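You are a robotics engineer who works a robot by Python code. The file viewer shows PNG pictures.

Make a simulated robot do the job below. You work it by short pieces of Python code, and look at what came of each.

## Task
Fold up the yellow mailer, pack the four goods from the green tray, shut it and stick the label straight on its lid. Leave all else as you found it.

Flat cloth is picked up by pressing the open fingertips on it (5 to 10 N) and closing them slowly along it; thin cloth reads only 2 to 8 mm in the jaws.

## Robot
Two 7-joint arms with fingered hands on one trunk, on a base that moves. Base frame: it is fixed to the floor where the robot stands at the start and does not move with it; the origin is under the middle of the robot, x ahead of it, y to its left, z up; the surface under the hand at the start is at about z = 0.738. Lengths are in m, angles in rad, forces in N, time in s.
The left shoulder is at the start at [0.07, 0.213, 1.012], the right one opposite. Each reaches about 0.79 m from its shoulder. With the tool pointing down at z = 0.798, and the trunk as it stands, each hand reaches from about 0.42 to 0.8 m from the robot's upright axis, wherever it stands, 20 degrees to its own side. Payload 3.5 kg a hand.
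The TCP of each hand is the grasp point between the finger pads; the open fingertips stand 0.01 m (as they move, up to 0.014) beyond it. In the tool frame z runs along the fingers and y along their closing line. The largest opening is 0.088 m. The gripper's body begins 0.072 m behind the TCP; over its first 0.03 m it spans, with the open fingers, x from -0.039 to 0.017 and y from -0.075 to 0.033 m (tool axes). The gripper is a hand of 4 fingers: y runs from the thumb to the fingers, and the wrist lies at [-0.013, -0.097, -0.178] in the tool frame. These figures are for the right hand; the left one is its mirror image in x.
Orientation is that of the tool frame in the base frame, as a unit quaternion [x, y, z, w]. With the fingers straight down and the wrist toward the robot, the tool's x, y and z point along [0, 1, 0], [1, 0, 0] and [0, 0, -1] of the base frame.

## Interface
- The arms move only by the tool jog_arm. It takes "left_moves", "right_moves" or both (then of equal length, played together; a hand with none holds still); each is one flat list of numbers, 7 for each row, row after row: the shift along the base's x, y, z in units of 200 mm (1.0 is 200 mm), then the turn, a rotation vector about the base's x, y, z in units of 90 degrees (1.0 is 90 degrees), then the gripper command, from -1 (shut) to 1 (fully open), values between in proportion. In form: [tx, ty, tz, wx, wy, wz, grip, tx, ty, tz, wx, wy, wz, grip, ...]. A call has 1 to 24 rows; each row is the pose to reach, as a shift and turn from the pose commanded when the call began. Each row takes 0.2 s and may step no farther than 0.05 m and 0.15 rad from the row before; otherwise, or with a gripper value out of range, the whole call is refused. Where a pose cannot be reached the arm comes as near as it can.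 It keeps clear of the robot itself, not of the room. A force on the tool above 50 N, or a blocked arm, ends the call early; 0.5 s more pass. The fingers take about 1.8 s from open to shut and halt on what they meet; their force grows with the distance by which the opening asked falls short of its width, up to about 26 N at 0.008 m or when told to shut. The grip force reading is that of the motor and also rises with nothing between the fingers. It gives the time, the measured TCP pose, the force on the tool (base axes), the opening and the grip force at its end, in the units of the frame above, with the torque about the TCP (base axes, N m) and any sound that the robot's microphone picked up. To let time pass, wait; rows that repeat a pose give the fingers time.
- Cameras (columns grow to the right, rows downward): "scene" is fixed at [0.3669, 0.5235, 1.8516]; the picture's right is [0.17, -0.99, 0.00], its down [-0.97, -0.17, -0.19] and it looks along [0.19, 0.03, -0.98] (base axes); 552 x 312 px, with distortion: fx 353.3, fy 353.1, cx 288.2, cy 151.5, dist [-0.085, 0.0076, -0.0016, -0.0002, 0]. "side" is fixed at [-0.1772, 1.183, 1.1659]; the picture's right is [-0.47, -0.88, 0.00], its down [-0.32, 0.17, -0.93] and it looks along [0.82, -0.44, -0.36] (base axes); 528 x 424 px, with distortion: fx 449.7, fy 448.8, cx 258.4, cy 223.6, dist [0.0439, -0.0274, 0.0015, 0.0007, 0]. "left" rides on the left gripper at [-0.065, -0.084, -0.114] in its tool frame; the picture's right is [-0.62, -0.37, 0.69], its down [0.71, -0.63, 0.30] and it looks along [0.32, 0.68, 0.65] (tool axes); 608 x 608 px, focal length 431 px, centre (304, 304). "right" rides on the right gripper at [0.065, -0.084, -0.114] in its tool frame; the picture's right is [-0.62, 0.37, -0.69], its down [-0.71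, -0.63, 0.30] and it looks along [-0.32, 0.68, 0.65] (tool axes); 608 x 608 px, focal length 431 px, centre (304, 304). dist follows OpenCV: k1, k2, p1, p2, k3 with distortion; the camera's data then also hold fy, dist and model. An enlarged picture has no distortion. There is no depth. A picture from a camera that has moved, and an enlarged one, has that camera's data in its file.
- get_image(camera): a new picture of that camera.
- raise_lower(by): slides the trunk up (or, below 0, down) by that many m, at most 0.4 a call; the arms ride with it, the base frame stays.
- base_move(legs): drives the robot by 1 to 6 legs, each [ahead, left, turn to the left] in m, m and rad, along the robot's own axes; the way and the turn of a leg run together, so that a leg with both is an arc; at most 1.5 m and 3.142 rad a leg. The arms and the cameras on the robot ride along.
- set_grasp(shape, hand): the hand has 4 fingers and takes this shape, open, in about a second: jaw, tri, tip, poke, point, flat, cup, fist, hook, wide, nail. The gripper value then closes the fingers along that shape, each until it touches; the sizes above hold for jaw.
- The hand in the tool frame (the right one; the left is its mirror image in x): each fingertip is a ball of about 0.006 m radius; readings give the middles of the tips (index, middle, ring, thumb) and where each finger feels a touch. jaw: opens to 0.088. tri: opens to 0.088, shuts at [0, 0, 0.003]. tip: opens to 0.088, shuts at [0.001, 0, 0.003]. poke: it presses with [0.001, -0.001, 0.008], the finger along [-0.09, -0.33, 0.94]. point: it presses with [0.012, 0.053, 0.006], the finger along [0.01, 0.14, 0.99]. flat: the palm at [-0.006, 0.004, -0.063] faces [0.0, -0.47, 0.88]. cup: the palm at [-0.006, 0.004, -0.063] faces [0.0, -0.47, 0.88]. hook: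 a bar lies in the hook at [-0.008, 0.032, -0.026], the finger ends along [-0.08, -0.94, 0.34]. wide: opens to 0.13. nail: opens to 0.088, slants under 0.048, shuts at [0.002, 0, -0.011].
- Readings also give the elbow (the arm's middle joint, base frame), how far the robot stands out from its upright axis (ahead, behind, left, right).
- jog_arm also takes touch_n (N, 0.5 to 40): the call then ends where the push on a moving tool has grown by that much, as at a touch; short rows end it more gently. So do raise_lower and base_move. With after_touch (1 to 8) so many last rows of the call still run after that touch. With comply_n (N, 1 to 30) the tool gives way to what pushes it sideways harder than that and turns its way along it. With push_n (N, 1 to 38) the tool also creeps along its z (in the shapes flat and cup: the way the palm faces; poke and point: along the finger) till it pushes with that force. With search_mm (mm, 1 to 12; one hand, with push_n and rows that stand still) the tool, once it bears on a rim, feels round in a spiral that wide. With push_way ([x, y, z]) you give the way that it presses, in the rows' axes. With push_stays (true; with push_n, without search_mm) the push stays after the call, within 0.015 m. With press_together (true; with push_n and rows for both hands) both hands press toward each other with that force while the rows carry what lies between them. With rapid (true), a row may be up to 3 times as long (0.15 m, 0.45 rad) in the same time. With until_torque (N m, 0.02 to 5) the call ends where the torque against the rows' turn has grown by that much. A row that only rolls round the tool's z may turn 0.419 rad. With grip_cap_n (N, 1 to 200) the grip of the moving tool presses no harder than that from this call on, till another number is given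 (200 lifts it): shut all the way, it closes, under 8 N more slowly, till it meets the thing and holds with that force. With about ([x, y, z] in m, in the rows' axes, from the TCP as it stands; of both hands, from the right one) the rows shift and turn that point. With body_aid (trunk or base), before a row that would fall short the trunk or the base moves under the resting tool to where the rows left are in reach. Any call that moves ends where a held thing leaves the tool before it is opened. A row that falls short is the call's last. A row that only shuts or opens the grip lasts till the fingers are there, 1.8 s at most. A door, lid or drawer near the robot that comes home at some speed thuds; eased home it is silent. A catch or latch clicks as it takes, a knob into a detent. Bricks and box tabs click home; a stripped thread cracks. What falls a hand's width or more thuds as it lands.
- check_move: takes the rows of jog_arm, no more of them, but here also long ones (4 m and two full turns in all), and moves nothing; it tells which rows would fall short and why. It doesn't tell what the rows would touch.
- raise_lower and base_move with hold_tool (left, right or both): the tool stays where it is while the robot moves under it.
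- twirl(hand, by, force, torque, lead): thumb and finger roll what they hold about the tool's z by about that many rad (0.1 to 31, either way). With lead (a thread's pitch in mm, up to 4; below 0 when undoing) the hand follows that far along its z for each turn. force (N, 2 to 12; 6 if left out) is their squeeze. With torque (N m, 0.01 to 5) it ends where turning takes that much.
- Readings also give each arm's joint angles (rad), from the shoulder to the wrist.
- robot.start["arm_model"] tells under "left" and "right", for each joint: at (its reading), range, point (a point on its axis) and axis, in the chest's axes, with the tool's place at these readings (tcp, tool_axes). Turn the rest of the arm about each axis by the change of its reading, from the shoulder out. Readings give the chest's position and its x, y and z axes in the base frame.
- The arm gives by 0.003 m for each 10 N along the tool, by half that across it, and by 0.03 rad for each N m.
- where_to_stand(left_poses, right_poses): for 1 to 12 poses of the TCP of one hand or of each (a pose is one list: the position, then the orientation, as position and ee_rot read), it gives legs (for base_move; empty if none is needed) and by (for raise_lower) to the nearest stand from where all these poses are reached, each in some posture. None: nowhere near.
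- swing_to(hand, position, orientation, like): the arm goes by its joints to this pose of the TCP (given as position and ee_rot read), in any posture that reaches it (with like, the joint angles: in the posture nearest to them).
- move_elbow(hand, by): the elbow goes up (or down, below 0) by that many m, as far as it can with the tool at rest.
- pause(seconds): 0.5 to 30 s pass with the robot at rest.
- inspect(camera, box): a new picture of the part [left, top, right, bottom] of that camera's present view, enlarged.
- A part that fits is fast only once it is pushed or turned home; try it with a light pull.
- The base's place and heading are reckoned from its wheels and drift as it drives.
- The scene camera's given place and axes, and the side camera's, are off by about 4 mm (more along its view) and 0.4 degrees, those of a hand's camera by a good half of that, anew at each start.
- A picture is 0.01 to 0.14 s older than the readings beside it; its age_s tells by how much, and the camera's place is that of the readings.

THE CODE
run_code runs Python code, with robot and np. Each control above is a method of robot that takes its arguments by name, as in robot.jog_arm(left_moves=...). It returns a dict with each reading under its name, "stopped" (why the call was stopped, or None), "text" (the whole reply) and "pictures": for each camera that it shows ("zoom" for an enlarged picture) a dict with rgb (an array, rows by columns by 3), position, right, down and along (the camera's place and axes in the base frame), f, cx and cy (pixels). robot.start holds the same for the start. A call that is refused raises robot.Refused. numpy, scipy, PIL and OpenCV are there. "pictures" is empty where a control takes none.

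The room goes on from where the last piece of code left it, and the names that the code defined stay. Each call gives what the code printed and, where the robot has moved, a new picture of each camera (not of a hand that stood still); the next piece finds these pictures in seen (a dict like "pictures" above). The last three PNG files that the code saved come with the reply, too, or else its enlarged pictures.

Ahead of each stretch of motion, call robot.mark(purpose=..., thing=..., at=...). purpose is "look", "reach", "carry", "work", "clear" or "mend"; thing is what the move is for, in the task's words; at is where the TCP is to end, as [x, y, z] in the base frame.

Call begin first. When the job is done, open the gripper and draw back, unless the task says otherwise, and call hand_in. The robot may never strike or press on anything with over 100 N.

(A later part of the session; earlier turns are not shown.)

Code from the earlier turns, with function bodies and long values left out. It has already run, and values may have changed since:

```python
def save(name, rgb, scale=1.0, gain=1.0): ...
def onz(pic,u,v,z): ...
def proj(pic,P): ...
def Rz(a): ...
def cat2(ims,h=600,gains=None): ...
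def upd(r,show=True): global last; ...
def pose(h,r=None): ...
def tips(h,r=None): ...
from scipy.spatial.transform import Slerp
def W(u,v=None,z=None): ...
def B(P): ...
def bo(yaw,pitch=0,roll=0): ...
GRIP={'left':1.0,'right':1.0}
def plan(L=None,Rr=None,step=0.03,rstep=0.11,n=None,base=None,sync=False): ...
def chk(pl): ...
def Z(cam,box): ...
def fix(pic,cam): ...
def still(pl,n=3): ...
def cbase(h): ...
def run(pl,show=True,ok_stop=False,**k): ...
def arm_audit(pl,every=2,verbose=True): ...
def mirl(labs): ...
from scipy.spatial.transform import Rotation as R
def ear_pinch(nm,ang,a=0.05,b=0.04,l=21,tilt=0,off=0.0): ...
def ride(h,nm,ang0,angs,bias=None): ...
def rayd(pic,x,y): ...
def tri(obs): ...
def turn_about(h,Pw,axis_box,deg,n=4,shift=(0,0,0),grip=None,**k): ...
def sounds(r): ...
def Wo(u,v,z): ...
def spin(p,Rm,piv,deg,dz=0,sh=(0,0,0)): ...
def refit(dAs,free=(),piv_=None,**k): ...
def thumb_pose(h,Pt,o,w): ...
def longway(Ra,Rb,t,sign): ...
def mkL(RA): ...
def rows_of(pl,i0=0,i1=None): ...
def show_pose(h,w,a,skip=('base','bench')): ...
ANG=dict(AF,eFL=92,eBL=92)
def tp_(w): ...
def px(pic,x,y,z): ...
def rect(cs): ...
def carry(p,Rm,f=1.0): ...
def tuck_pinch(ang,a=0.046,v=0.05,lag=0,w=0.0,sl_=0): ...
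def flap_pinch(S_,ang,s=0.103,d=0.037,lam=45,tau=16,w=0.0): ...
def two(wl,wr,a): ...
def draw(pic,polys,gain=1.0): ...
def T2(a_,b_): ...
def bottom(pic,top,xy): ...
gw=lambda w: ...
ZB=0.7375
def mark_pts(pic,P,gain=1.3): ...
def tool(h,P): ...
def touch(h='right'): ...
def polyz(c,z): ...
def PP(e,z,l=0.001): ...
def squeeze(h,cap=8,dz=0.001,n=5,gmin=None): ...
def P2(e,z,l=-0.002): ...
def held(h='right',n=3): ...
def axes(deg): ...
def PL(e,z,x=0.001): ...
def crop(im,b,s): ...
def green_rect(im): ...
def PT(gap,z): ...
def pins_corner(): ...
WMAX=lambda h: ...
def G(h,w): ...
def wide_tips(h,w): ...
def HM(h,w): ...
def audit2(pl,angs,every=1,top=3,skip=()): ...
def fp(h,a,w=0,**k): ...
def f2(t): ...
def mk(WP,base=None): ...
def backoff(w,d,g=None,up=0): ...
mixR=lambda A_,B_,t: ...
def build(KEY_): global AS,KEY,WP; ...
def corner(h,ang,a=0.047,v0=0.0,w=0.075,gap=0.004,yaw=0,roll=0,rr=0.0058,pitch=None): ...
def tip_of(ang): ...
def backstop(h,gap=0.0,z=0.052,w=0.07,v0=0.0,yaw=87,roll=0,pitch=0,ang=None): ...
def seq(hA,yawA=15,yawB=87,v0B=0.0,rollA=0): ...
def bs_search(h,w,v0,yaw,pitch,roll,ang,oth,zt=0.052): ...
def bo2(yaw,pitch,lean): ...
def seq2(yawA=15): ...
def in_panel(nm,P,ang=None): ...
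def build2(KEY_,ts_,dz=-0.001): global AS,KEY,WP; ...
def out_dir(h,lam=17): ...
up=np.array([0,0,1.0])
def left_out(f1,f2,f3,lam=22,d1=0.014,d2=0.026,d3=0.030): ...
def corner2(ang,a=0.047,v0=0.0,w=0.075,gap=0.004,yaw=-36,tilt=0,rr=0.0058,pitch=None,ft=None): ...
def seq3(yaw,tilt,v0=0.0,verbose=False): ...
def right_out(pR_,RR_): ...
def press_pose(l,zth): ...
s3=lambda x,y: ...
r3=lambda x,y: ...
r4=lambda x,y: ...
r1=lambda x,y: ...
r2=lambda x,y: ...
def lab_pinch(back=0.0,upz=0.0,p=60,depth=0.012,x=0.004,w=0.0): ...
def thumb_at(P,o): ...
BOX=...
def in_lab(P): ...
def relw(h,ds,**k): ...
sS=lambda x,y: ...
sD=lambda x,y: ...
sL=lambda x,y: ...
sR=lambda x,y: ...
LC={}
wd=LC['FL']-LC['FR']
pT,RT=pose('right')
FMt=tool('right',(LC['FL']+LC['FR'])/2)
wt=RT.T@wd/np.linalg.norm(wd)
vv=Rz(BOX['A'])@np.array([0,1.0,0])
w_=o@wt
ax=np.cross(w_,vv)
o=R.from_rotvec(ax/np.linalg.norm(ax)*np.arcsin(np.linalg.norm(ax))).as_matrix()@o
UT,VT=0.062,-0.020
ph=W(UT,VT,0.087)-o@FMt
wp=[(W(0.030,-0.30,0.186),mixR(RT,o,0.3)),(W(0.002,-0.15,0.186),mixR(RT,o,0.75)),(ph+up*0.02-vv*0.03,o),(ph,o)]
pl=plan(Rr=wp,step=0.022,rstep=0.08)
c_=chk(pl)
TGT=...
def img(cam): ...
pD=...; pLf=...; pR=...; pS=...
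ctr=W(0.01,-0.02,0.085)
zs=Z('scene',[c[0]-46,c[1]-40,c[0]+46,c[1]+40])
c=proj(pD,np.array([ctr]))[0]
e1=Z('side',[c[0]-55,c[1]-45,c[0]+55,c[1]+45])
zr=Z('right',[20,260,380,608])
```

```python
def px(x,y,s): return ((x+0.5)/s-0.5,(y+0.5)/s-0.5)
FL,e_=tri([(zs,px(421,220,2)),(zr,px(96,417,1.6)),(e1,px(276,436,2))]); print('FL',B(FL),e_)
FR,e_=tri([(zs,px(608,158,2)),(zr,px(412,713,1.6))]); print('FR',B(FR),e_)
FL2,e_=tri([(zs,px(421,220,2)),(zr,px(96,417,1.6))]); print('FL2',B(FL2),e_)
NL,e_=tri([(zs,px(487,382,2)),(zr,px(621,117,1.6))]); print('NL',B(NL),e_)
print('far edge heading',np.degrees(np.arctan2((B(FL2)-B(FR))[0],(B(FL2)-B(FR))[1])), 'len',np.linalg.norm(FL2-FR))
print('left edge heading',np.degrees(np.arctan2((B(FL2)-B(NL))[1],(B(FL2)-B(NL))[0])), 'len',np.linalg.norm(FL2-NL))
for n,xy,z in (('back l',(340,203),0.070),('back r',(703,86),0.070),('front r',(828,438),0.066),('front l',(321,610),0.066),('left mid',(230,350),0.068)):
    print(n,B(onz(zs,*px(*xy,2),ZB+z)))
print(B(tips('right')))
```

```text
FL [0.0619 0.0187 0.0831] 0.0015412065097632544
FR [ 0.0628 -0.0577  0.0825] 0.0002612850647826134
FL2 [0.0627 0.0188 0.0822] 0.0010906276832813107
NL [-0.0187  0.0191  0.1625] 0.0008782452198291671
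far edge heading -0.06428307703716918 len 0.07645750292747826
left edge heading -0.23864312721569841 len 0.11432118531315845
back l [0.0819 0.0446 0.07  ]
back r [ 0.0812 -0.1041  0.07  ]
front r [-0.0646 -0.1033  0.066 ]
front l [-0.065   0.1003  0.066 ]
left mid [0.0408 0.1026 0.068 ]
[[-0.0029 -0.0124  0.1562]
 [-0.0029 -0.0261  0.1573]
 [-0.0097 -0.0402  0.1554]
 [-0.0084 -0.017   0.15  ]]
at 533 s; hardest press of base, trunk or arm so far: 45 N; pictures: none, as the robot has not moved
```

```python
p0,R0r=cbase('right'); b0=B(p0); UF=0.0627; ZL=0.0700; VC=-0.0195
ch0=np.hypot(UF-b0[0],b0[2]-0.0824); print('chord',ch0,b0)
def pinch(h,c=0.1003): return W(UF-np.sqrt(c*c-h*h),b0[1],ZL+h)
wr=[(W(b0[0],b0[1],b0[2]-0.006),R0r,-1),(W(b0[0]-0.0003,b0[1],b0[2]-0.0125),R0r,-1)]+[(pinch(h),R0r,-1) for h in (0.065,0.058,0.051,0.044,0.038,0.033)]
oL=bo2(-90,2,15)
pl0,Rl0=pose('left'); bl=B(pl0)
N=len(wr); wl=[]
tgtL=np.array([0.052,VC,0.108])
for i in range(1,N+1):
    s=i/N; e=s*s*(3-2*s)*0.5+0.5*s
    b=bl+(tgtL-bl)*e; b[2]=bl[2]+(tgtL[2]-bl[2])*e**1.6
    wl.append((W(*b),Slerp([0,1],R.from_matrix([Rl0,oL]))(s).as_matrix(),GRIP['left']+(G('left',0.036)-GRIP['left'])*s))
pl=mk({'left':wl,'right':wr})
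print(chk(pl)); audit2(pl,ANG,every=2)
pl2=mk({'left':[(W(0.052,VC,0.079),oL,G('left',0.036)),(W(0.0,VC,0.078),oL,G('left',0.036))],'right':[(pinch(0.027),R0r,-1),(pinch(0.027),R0r,G('right',0.012))]})
print(chk(pl2)); audit2(pl2,ANG)
```

```text
chord 0.10085254247271801 [-0.0076 -0.0176  0.1547]
N=8 every row is in reach
0 l: index/o-index 53 index/o-middle 65 middle/o-index 65 || r: index/o-index 53 middle/o-index 65 index/o-middle 65
2 l: index/o-index 40 index/o-middle 47 middle/o-index 54 || r: index/o-index 40 middle/o-index 47 index/o-middle 54
4 l: index/o-middle 44 index/o-index 45 index/o-ring 48 || r: thumb/lid 41 thumb/front 43 middle/o-index 44
6 l: thumb/lid 34 index/lid 35 middle/lid 39 || r: thumb/lid 28 thumb/front 30 thumb/tuck 32
7 l: thumb/lid 29 index/lid 29 middle/lid 32 || r: thumb/lid 23 thumb/front 25 thumb/tuck 27
N=2 every row is in reach
0 l: thumb/lid -0 index/lid -0 middle/lid 3 || r: thumb/lid 17 thumb/front 20 thumb/tuck 21
1 l: index/o-ring -5 palm/o-middle -5 palm/o-ring -5 || r: ring/o-index -5 middle/o-palm -5 ring/o-palm -5
at 533 s; hardest press of base, trunk or arm so far: 45 N; pictures: scene, side
```

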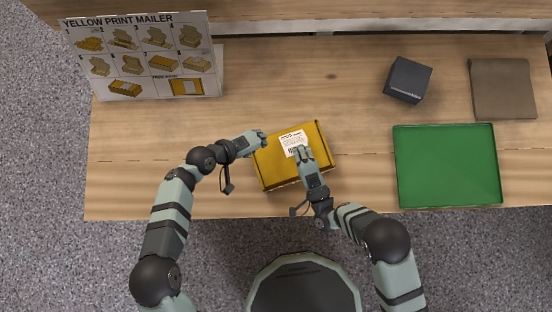

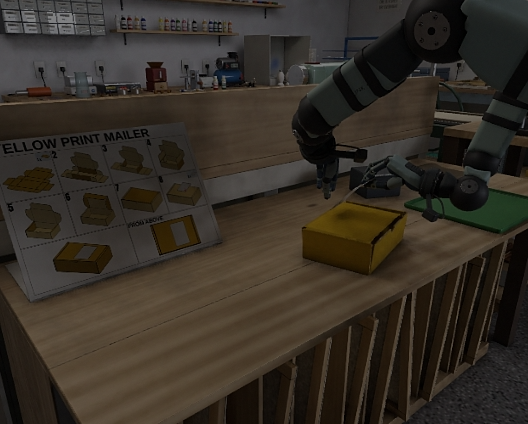

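```python
robot.mark(purpose='carry',thing='label',at=[float(x) for x in pl['right']['P'][-1]])
run(pl)
pLf=img('left'); pR=img('right')
c=proj(pD,np.array([ctr]))[0]; e1=Z('side',[c[0]-55,c[1]-45,c[0]+55,c[1]+45])
save('s1.png',cat2([draw(pLf,[TGT]),draw(pR,[TGT])],h=750))
save('s2.png',draw(e1,[TGT],gain=1.6),scale=2)
```

```text
t 535.1 stopped: None ["left joints allow a turn about the tool's z of: [0.349, -1.571]", "right joints allow a turn about the tool's z of: [3.665, -0.175]", 'hardest press of base, trunk or arm so far: 45 N', 'stops so far: 1']
  left tcp [ 0.0509 -0.0192  0.1102] idx [ 0.0474 -0.0434  0.1062] thb [0.0519 0.0045 0.1074] F [ 0.7 -0.6 -0.5] w 0.0346 g 0.0 q [ 1.88 -0.15  0.21  0.83 -0.45 -0.51 -0.98] {}
  right tcp [-0.0327 -0.0143  0.1057] idx [-0.028  -0.0092  0.1072] thb [-0.0335 -0.0138  0.101 ] F [-0.9  0.7  0.3] w 0.0001 g 14.9 q [ 1.87 -0.26  0.05  1.84 -0.61  1.69 -0.66] {'right_touch': [[0.0048, 0.0018, 0.0019], [-0.0082, 0.0004, 0.0022], None, [0.0014, 0.0002, 0.0022]]}
at 535 s; hardest press of base, trunk or arm so far: 45 N; pictures: scene, right, left, side, s1.png, s2.png
```

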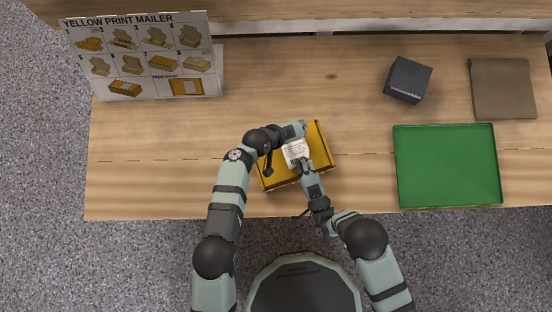

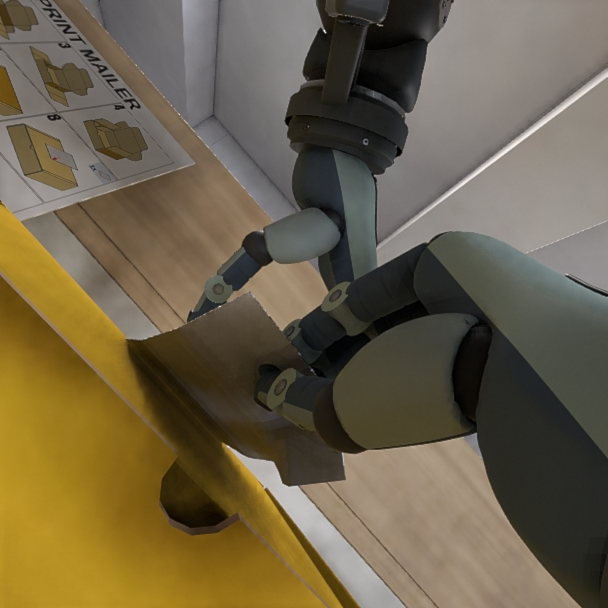

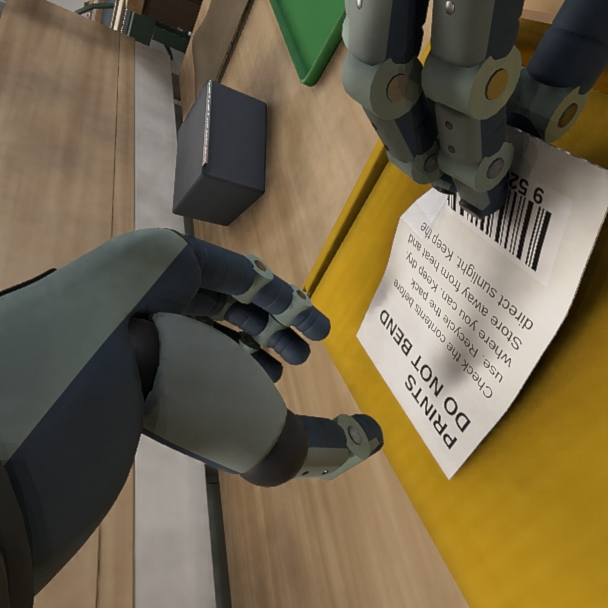

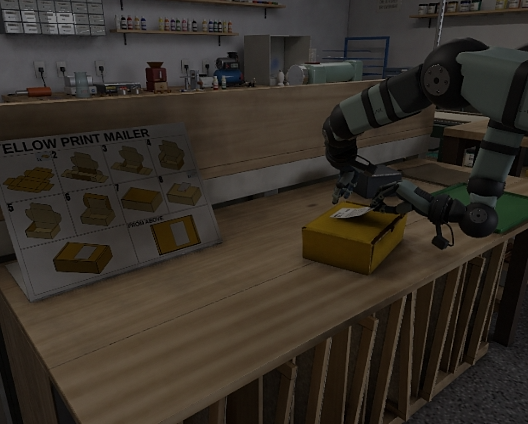

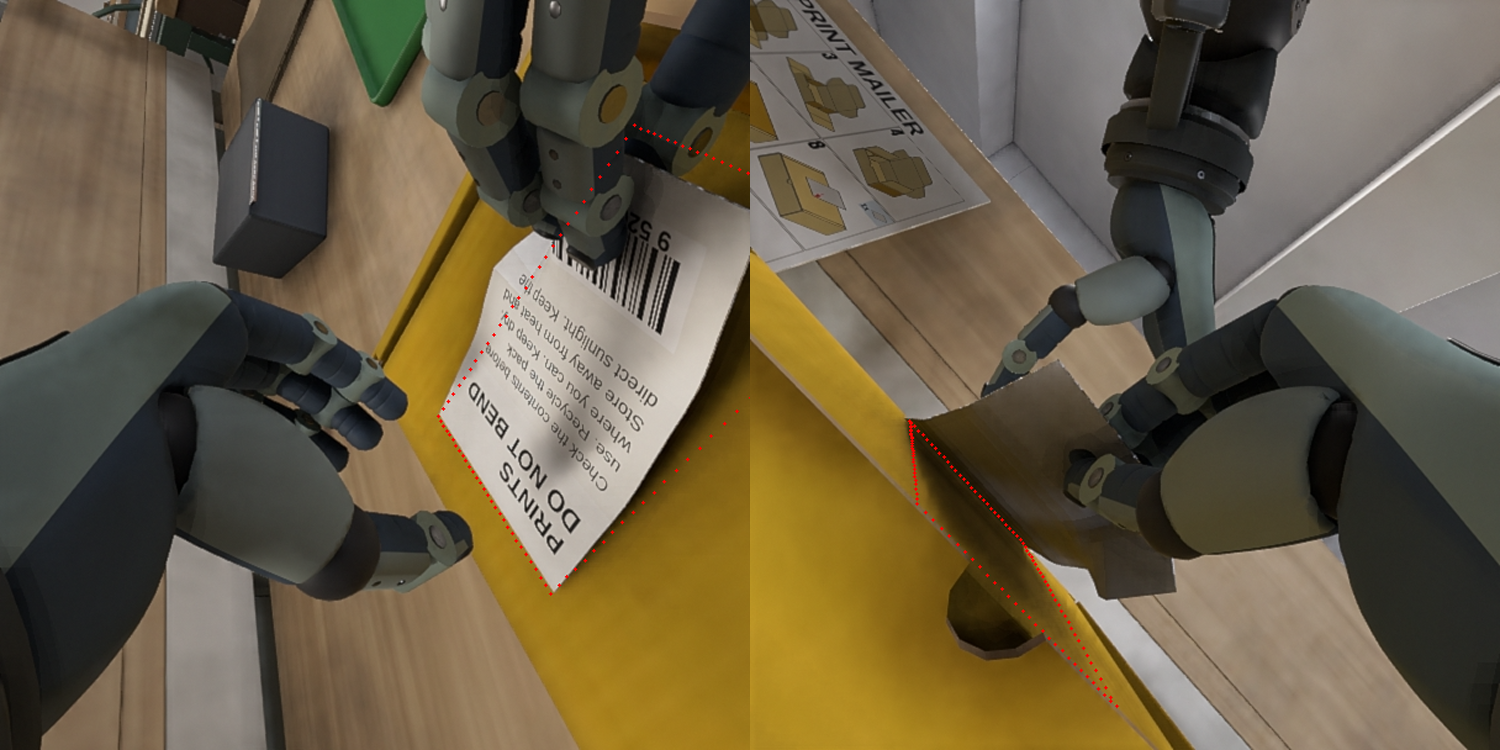

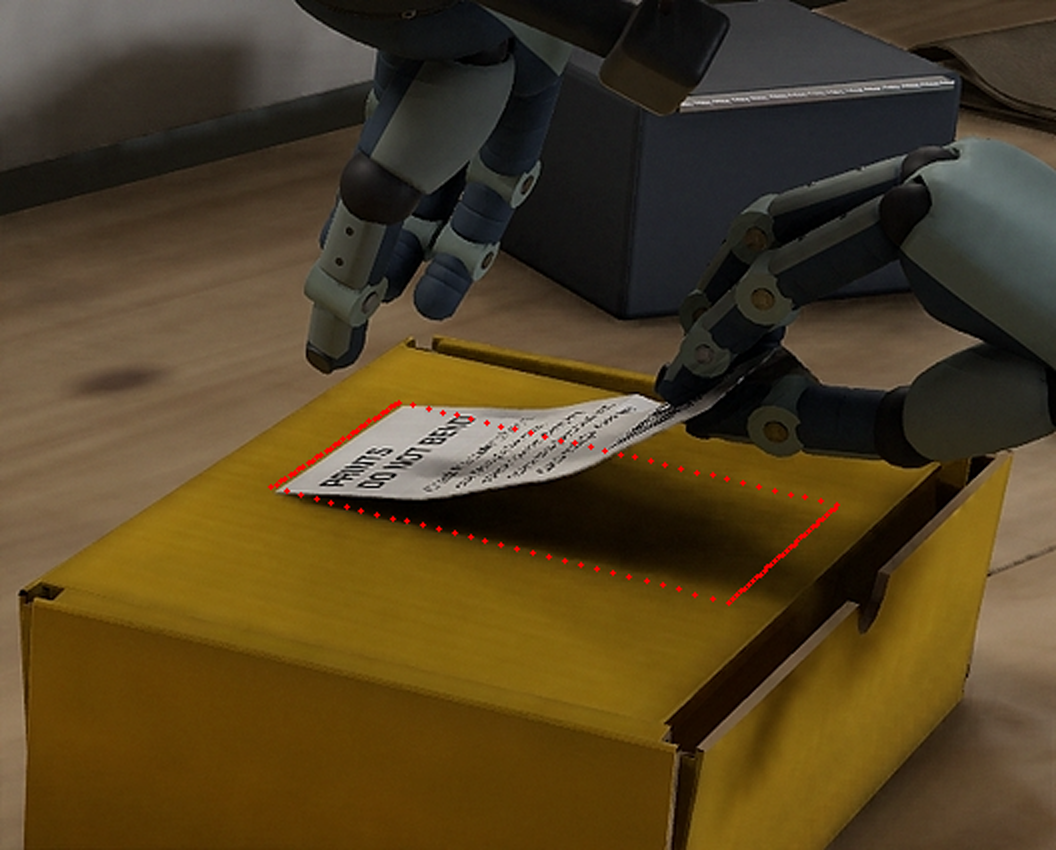

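```python
zl=Z('left',[300,180,608,500]); save('s1.png',zl['rgb'],scale=1.7)
print(zl['rgb'].shape, last['chest position'], last['robot x, y, heading'])
a=B(onz(pLf,449,478,ZB+0.070)); b=B(onz(pLf,357,335,ZB+0.070)); print(a,b,np.degrees(np.arctan2((a-b)[0],(a-b)[1])),np.linalg.norm(a-b))
FL,e_=tri([(pLf,(449,478)),(e1,px(274,491,2))]); print(B(FL),e_)
FR,e_=tri([(pLf,(357,335)),(e1,px(402,405,2))]); print(B(FR),e_)
a=B(onz(pLf,305,292,ZB+0.070)); b=B(onz(pLf,470,607,ZB+0.070)); print('lid back',a,b,np.degrees(np.arctan2((b-a)[0],(b-a)[1])))
print(np.degrees(R.from_matrix(Rz(BOX['A']).T@pose('right')[1]@R0r.T@Rz(BOX['A'])).as_rotvec()))
```

```text
(608, 608, 3) [-0.0267, 0.3769, 1.0729] [-0.0322, 0.3753, 0.322]
[0.0605 0.0179 0.07  ] [ 0.0604 -0.058   0.07  ] 0.07242118220372969 0.0758719476073036
[0.0613 0.0176 0.0693] 0.0001915990099696434
[ 0.0613 -0.0588  0.0692] 0.000252127900862676
lid back [ 0.0754 -0.1121  0.07  ] [0.0819 0.0506 0.07  ] 2.2839490734591927
[ 0.  0. -0.]
at 535 s; hardest press of base, trunk or arm so far: 45 N; pictures: s1.png
```

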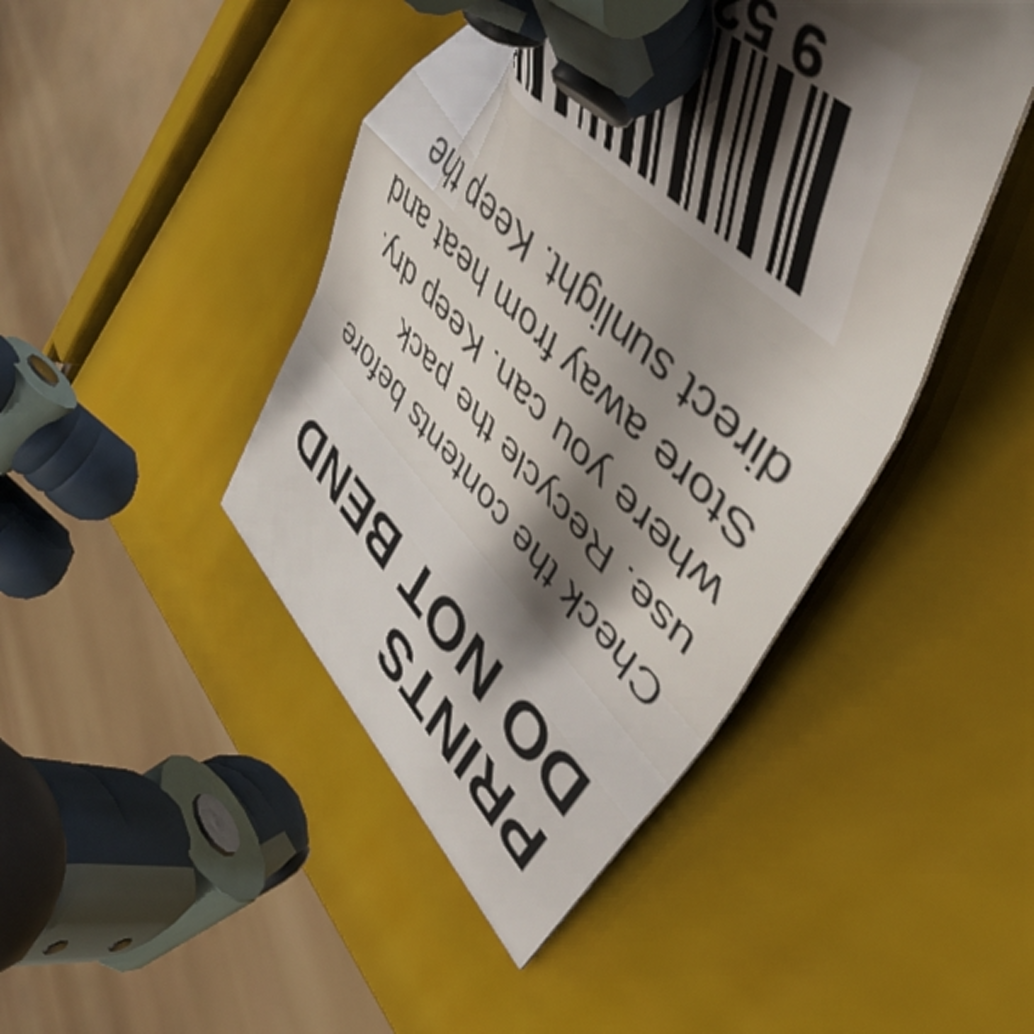

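```python
VC=-0.0206; UF=0.0613
pr,Rr_=pose('right'); br=B(pr); pl0,Rl0=pose('left'); bl=B(pl0)
tr=np.array([-0.0350,-0.0185,0.0970]); N=8
wr=[(W(*(br+(tr-br)*min(1,i/4))),Rr_,-1) for i in range(1,N+1)]
zsq=[0.104,0.098,0.092,0.087,0.083,0.080,0.0775,0.0755]
wl=[(W(bl[0]+(0.050-bl[0])*min(1,(i+1)/3),bl[1]+(VC-bl[1])*min(1,(i+1)/3),z),Rl0,GRIP['left']) for i,z in enumerate(zsq)]
pl=mk({'left':wl,'right':wr}); print(chk(pl))
robot.mark(purpose='work',thing='label',at=[float(x) for x in W(0.050,VC,0.078)])
run(pl,ok_stop=True,touch_n=6)
pLf=img('left'); pR=img('right')
c=proj(pD,np.array([ctr]))[0]; e1=Z('side',[c[0]-55,c[1]-45,c[0]+55,c[1]+45])
save('s2.png',draw(e1,[TGT],gain=1.6),scale=2)
```

```text
N=8 every row is in reach
t 537.3 stopped: stopped in row 8 (left hand): the force on the tool changed by as much as was asked; the commanded pose now lies on the row's line, as far along as the tool got ["left joints allow a turn about the tool's z of: [0.175, -1.745]", "right joints allow a turn about the tool's z of: [3.665, -0.175]", 'hardest press of base, trunk or arm so far: 45 N', 'stops so far: 1', "stopped in row 8 (left hand): the force on the tool changed by as much as was asked; the commanded pose now lies on the row's line, as far along as the tool got"]
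  left tcp [ 0.0508 -0.0223  0.0821] idx [ 0.0473 -0.0465  0.0781] thb [0.052  0.0023 0.0798] F [0.  0.9 1.7] w 0.0364 g 0.0 q [ 1.81 -0.16  0.2   0.79 -0.45 -0.49 -1.  ] {'left_touch': [[-0.0078, 0.0258, 0.01], None, None, [-0.0032, -0.0275, 0.0104]]}
  right tcp [-0.034  -0.02    0.0957] idx [-0.0304 -0.011   0.0964] thb [-0.0348 -0.0187  0.0911] F [-0.7 -0.3 -0.4] w 0.0001 g 14.7 q [ 1.84 -0.27  0.03  1.82 -0.61  1.7  -0.64] {'right_touch': [[0.0087, 0.0006, 0.0023], [-0.009, -0.0014, 0.0018], None, [0.0019, -0.001, 0.002]]}
at 537 s; hardest press of base, trunk or arm so far: 45 N; pictures: scene, right, left, side, s2.png
```

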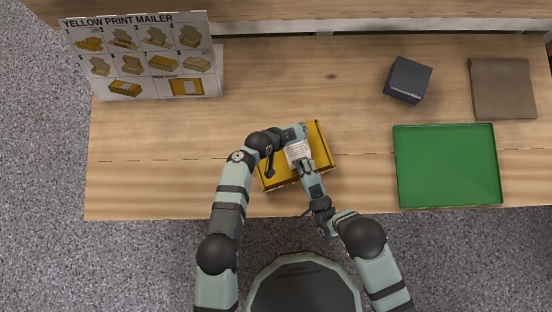

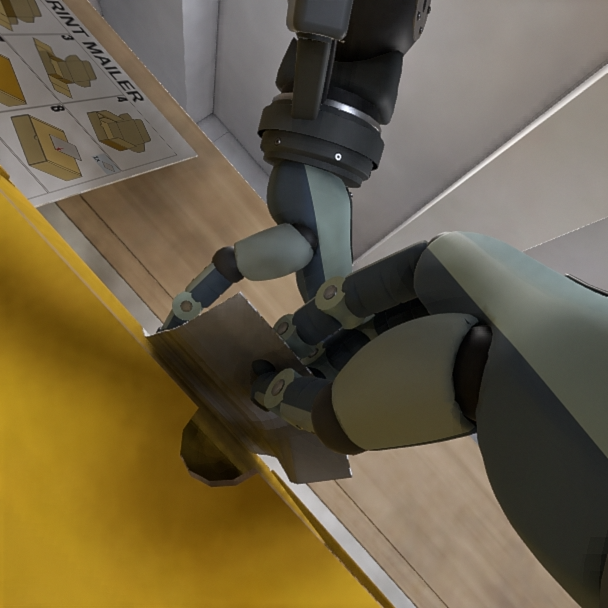

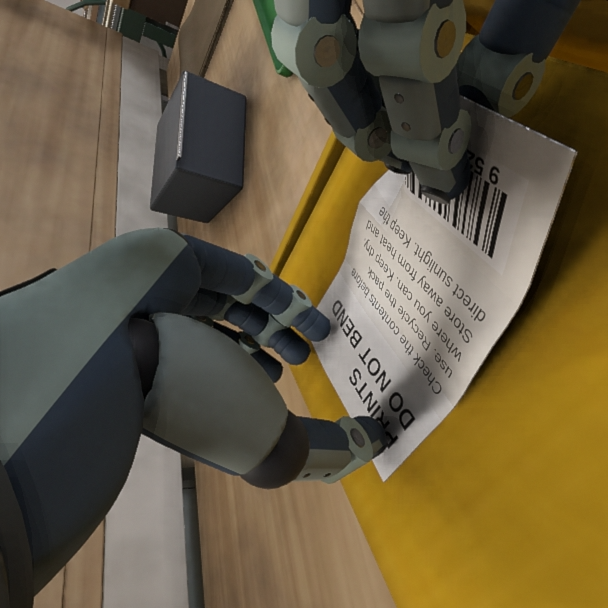

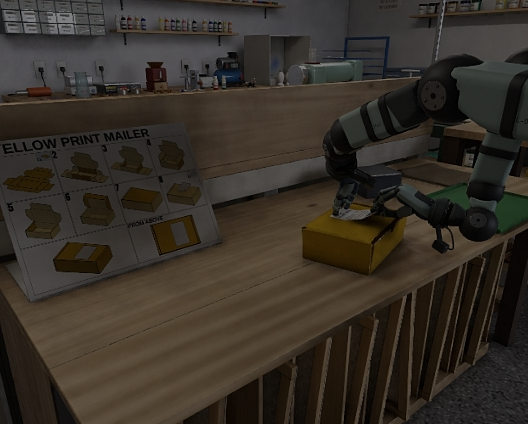

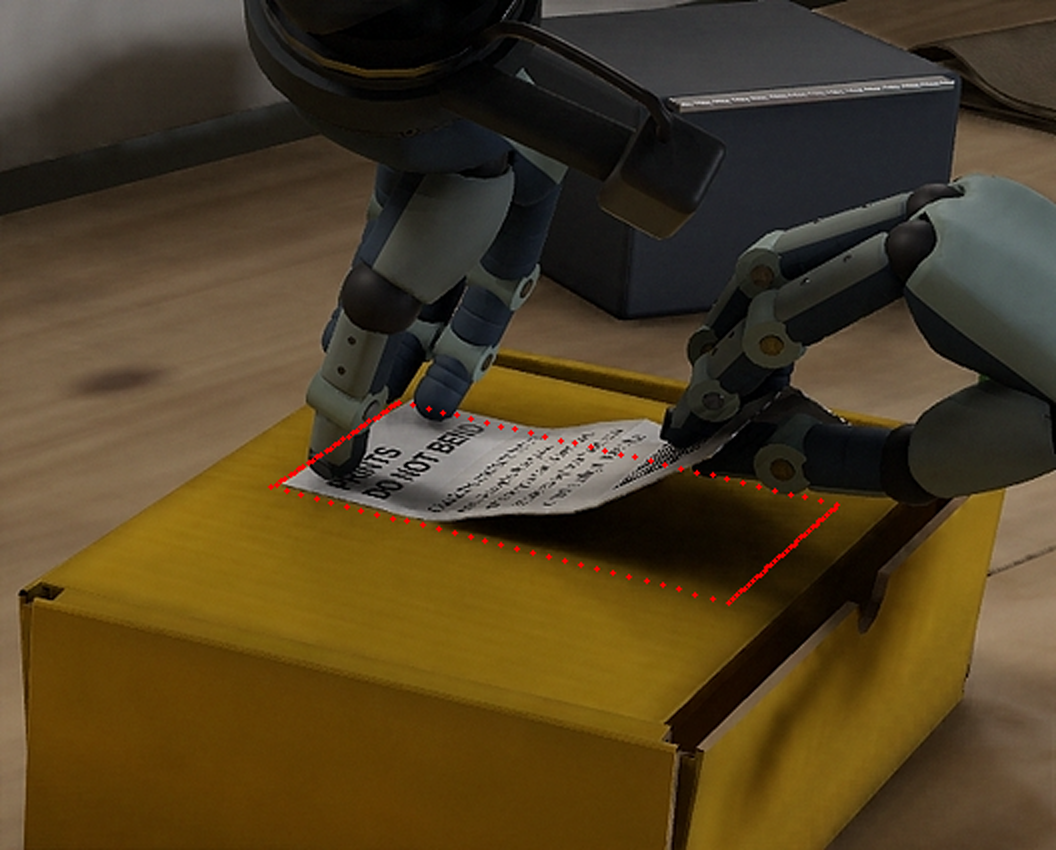

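```python
zl=Z('left',[300,230,560,490]); save('s1.png',zl['rgb'],scale=1.7)
a=B(onz(pLf,384,480,ZB+0.070)); b=B(onz(pLf,318,350,ZB+0.070)); c_=B(onz(pLf,454,406,ZB+0.070)); print(a,b,c_,np.degrees(np.arctan2((a-b)[0],(a-b)[1])),np.degrees(np.arctan2((a-c_)[1],(a-c_)[0])))
pr,Rr_=pose('right'); br=B(pr); pl0,Rl0=cbase('left'); bl=B(pl0)
g1=G('right',0.016)
wr=[(pr,Rr_,g1)]*4+[(W(*(br+d)),Rr_,g1) for d in np.array([[-0.005,0,0.0015],[-0.012,0,0.0035],[-0.021,0,0.006],[-0.032,0,0.010],[-0.045,0,0.015]])]
wl=[(pl0+np.array([0,0,-0.0015]),Rl0,GRIP['left'])]*len(wr)
pl=mk({'left':wl,'right':wr},base={'left':(pl0,Rl0)}); print(chk(pl)); audit2(pl,ANG,every=4)
```

```text
[0.0603 0.0123 0.07  ] [ 0.0591 -0.0481  0.07  ] [0.022  0.0137 0.07  ] 1.1287050696689382 -2.125392729540798
N=9 every row is in reach
0 l: index/lid 1 thumb/lid 1 middle/lid 5 || r: thumb/lid 10 thumb/front 12 thumb/tuck 14
4 l: index/lid 1 thumb/lid 1 middle/lid 5 || r: thumb/lid 11 thumb/front 13 thumb/tuck 15
8 l: index/lid 1 thumb/lid 1 middle/lid 5 || r: thumb/front 21 thumb/lid 30 thumb/tuck 30
at 537 s; hardest press of base, trunk or arm so far: 45 N; pictures: scene, side, s1.png
```

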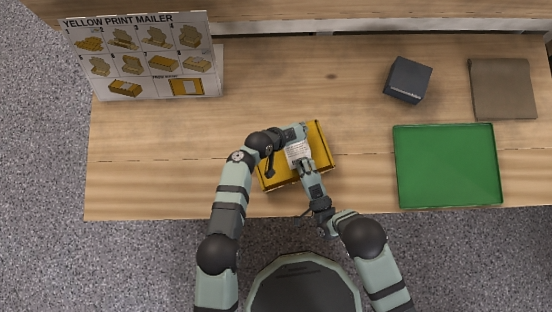

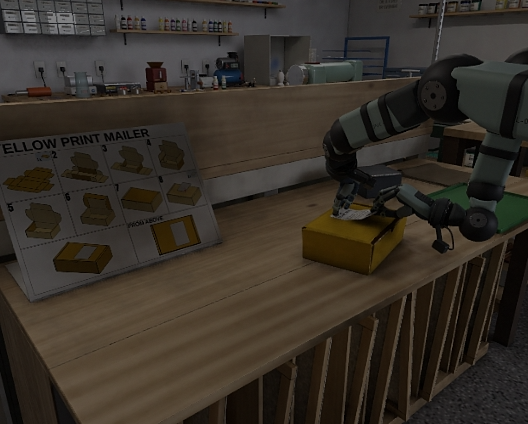

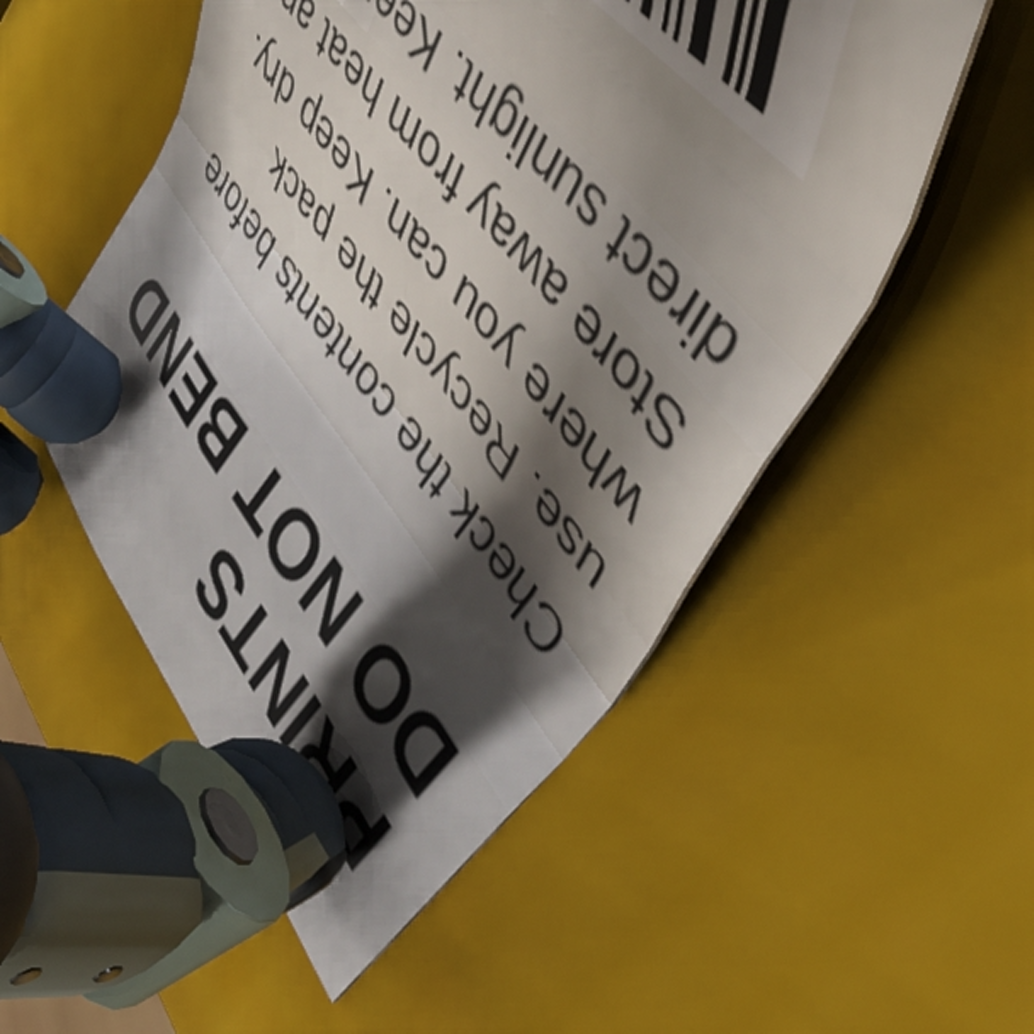

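```python
f=lambda x,y:B(onz(zl,*px(x,y,1.7),ZB+0.0705))
a,b,c_,d1,d2=f(333,1001),f(48,447),f(610,706),f(70,305),f(160,165)
h1=np.degrees(np.arctan2((a-b)[0],(a-b)[1])); h2=np.degrees(np.arctan2((a-c_)[1],(a-c_)[0])); h3=np.degrees(np.arctan2((d1-d2)[1],(d1-d2)[0]))
print(a,b,c_,d1,d2,h1,h2,h3)
if abs(h1)<3 and abs(h2)<3.5:
    robot.mark(purpose='clear',thing='label',at=[float(x) for x in pl['right']['P'][-1]])
    run(pl,ok_stop=True)
    c=proj(pD,np.array([ctr]))[0]; e1=Z('side',[c[0]-55,c[1]-45,c[0]+55,c[1]+45])
    save('s2.png',draw(e1,[TGT],gain=1.6),scale=2)
```

```text
[0.0603 0.0129 0.0705] [ 0.0597 -0.0534  0.0705] [0.0221 0.0141 0.0705] [ 0.0466 -0.0621  0.0705] [ 0.0265 -0.0603  0.0705] 0.541298101966517 -1.8972572071219698 -5.225087858026845
t 540.4 stopped: None ["left joints allow a turn about the tool's z of: [0.175, -1.745]", "right joints allow a turn about the tool's z of: [1.047, 0.0]", 'hardest press of base, trunk or arm so far: 45 N', 'stops so far: 1']
  left tcp [ 0.0501 -0.023   0.0832] idx [ 0.0466 -0.0472  0.0792] thb [0.0512 0.0011 0.0799] F [-2.1 -0.7  4.4] w 0.0349 g 0.1 q [ 1.8  -0.16  0.2   0.79 -0.44 -0.48 -1.  ] {'left_touch': [None, None, None, [-0.0035, -0.0271, 0.0096]]}
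  right tcp [-0.0767 -0.0203  0.1095] idx [-0.0669 -0.0139  0.1204] thb [-0.081  -0.0218  0.095 ] F [-0.1 -0.6 -0.7] w 0.0158 g 0.0 q [ 1.92 -0.3   0.06  2.02 -0.46  1.83 -0.49] {'right_touch': [None, None, None, [-0.0005, -0.0097, 0.0013]]}
at 540 s; hardest press of base, trunk or arm so far: 45 N; pictures: scene, right, side, s2.png
```

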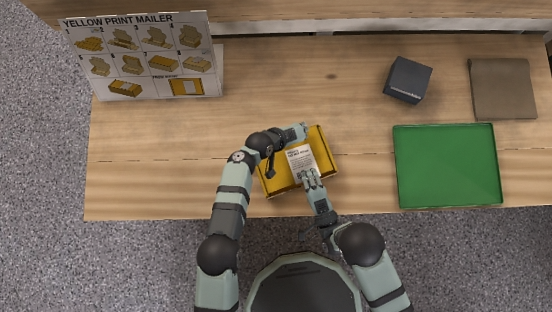

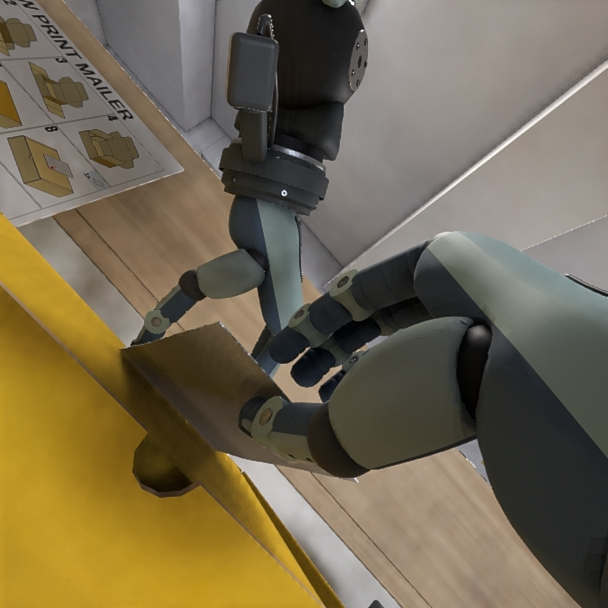

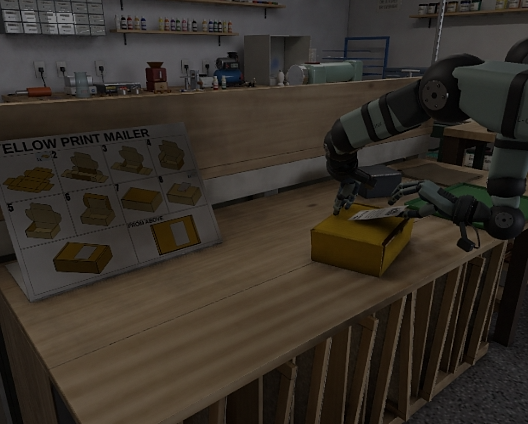

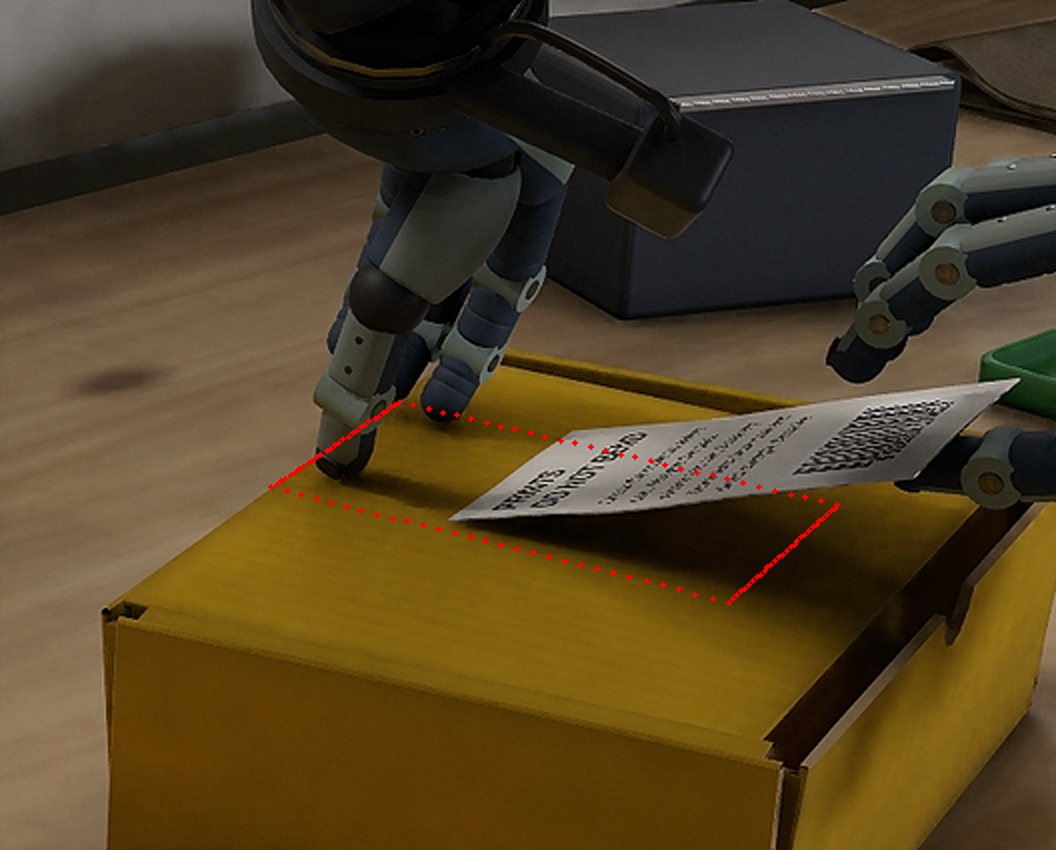

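```python
pS=img('scene'); pD=img('side'); pLf=img('left'); pR=img('right')
ctr=W(-0.01,-0.02,0.08)
c=proj(pS,np.array([ctr]))[0]; zs=Z('scene',[c[0]-46,c[1]-42,c[0]+46,c[1]+42]); save('s1.png',zs['rgb'],scale=2)
zr=Z('right',[100,270,380,520]); save('s2.png',cat2([pLf,zr],h=760,gains=[1.1,1.6]))
c=proj(pD,np.array([W(-0.06,-0.02,0.09)]))[0]; e2=Z('side',[c[0]-44,c[1]-35,c[0]+44,c[1]+35]); save('s3.png',e2['rgb'],scale=2,gain=2)
print(last['text'])
```

```text
time_s: 540.4
left_position: [0.6045, 0.5522, 0.8207]
left_ee_rot: [0.959, 0.25, 0.133, -0.019]
left_contact_force: [-1.5, -1.7, 4.4]
left_torque: [0.05, 0.05, 0.05]
left_gripper_width: 0.0349
left_grasp_force: 0.1
left_shape: jaw
left_fingertips: [[-0.0044, 0.0241, 0.0037], [0.0094, 0.0239, 0.0046], [0.0233, 0.0239, -0.0004], [0.0002, -0.0242, 0.0027]]
left_touch: [-, -, -, [-0.0035, -0.0271, 0.0096]]
left_joint angles: [1.805, -0.161, 0.195, 0.792, -0.445, -0.485, -0.995]
left_elbow: [0.254, 0.6427, 1.1138]
right_position: [0.4928, 0.4922, 0.847]
right_ee_rot: [0.421, 0.756, 0.414, 0.281]
right_contact_force: [0.2, -0.6, -0.7]
right_torque: [0.01, 0.0, -0.02]
right_gripper_width: 0.0158
right_grasp_force: 0.0
right_shape: wide
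right_fingertips: [[0.0056, 0.0147, 0.0028], [-0.0093, 0.0135, 0.003], [-0.0225, 0.0138, -0.0006], [-0.0004, -0.0147, 0.0036]]
right_touch: [-, -, -, [-0.0005, -0.0097, 0.0013]]
right_joint angles: [1.918, -0.305, 0.061, 2.016, -0.457, 1.831, -0.492]
right_elbow: [0.3352, 0.3696, 1.1428]
left joints allow a turn about the tool's z of: [0.175, -1.745]
right joints allow a turn about the tool's z of: [1.047, 0.0]
trunk travel left (down, up): [-0.637, 0.203]
robot x, y, heading: [-0.0322, 0.3753, 0.322]
stands out: [0.694, 0.265, 0.273, 0.28]
chest position: [-0.0287, 0.3763, 1.0742]
chest axes: [[0.9483, 0.3172, -0.0029], [-0.3172, 0.9483, 0.0002], [0.0028, 0.0007, 1.0]]
hardest press of base, trunk or arm so far: 45 N
stops so far: 1
at 540 s; hardest press of base, trunk or arm so far: 45 N; pictures: s1.png, s2.png, s3.png
```

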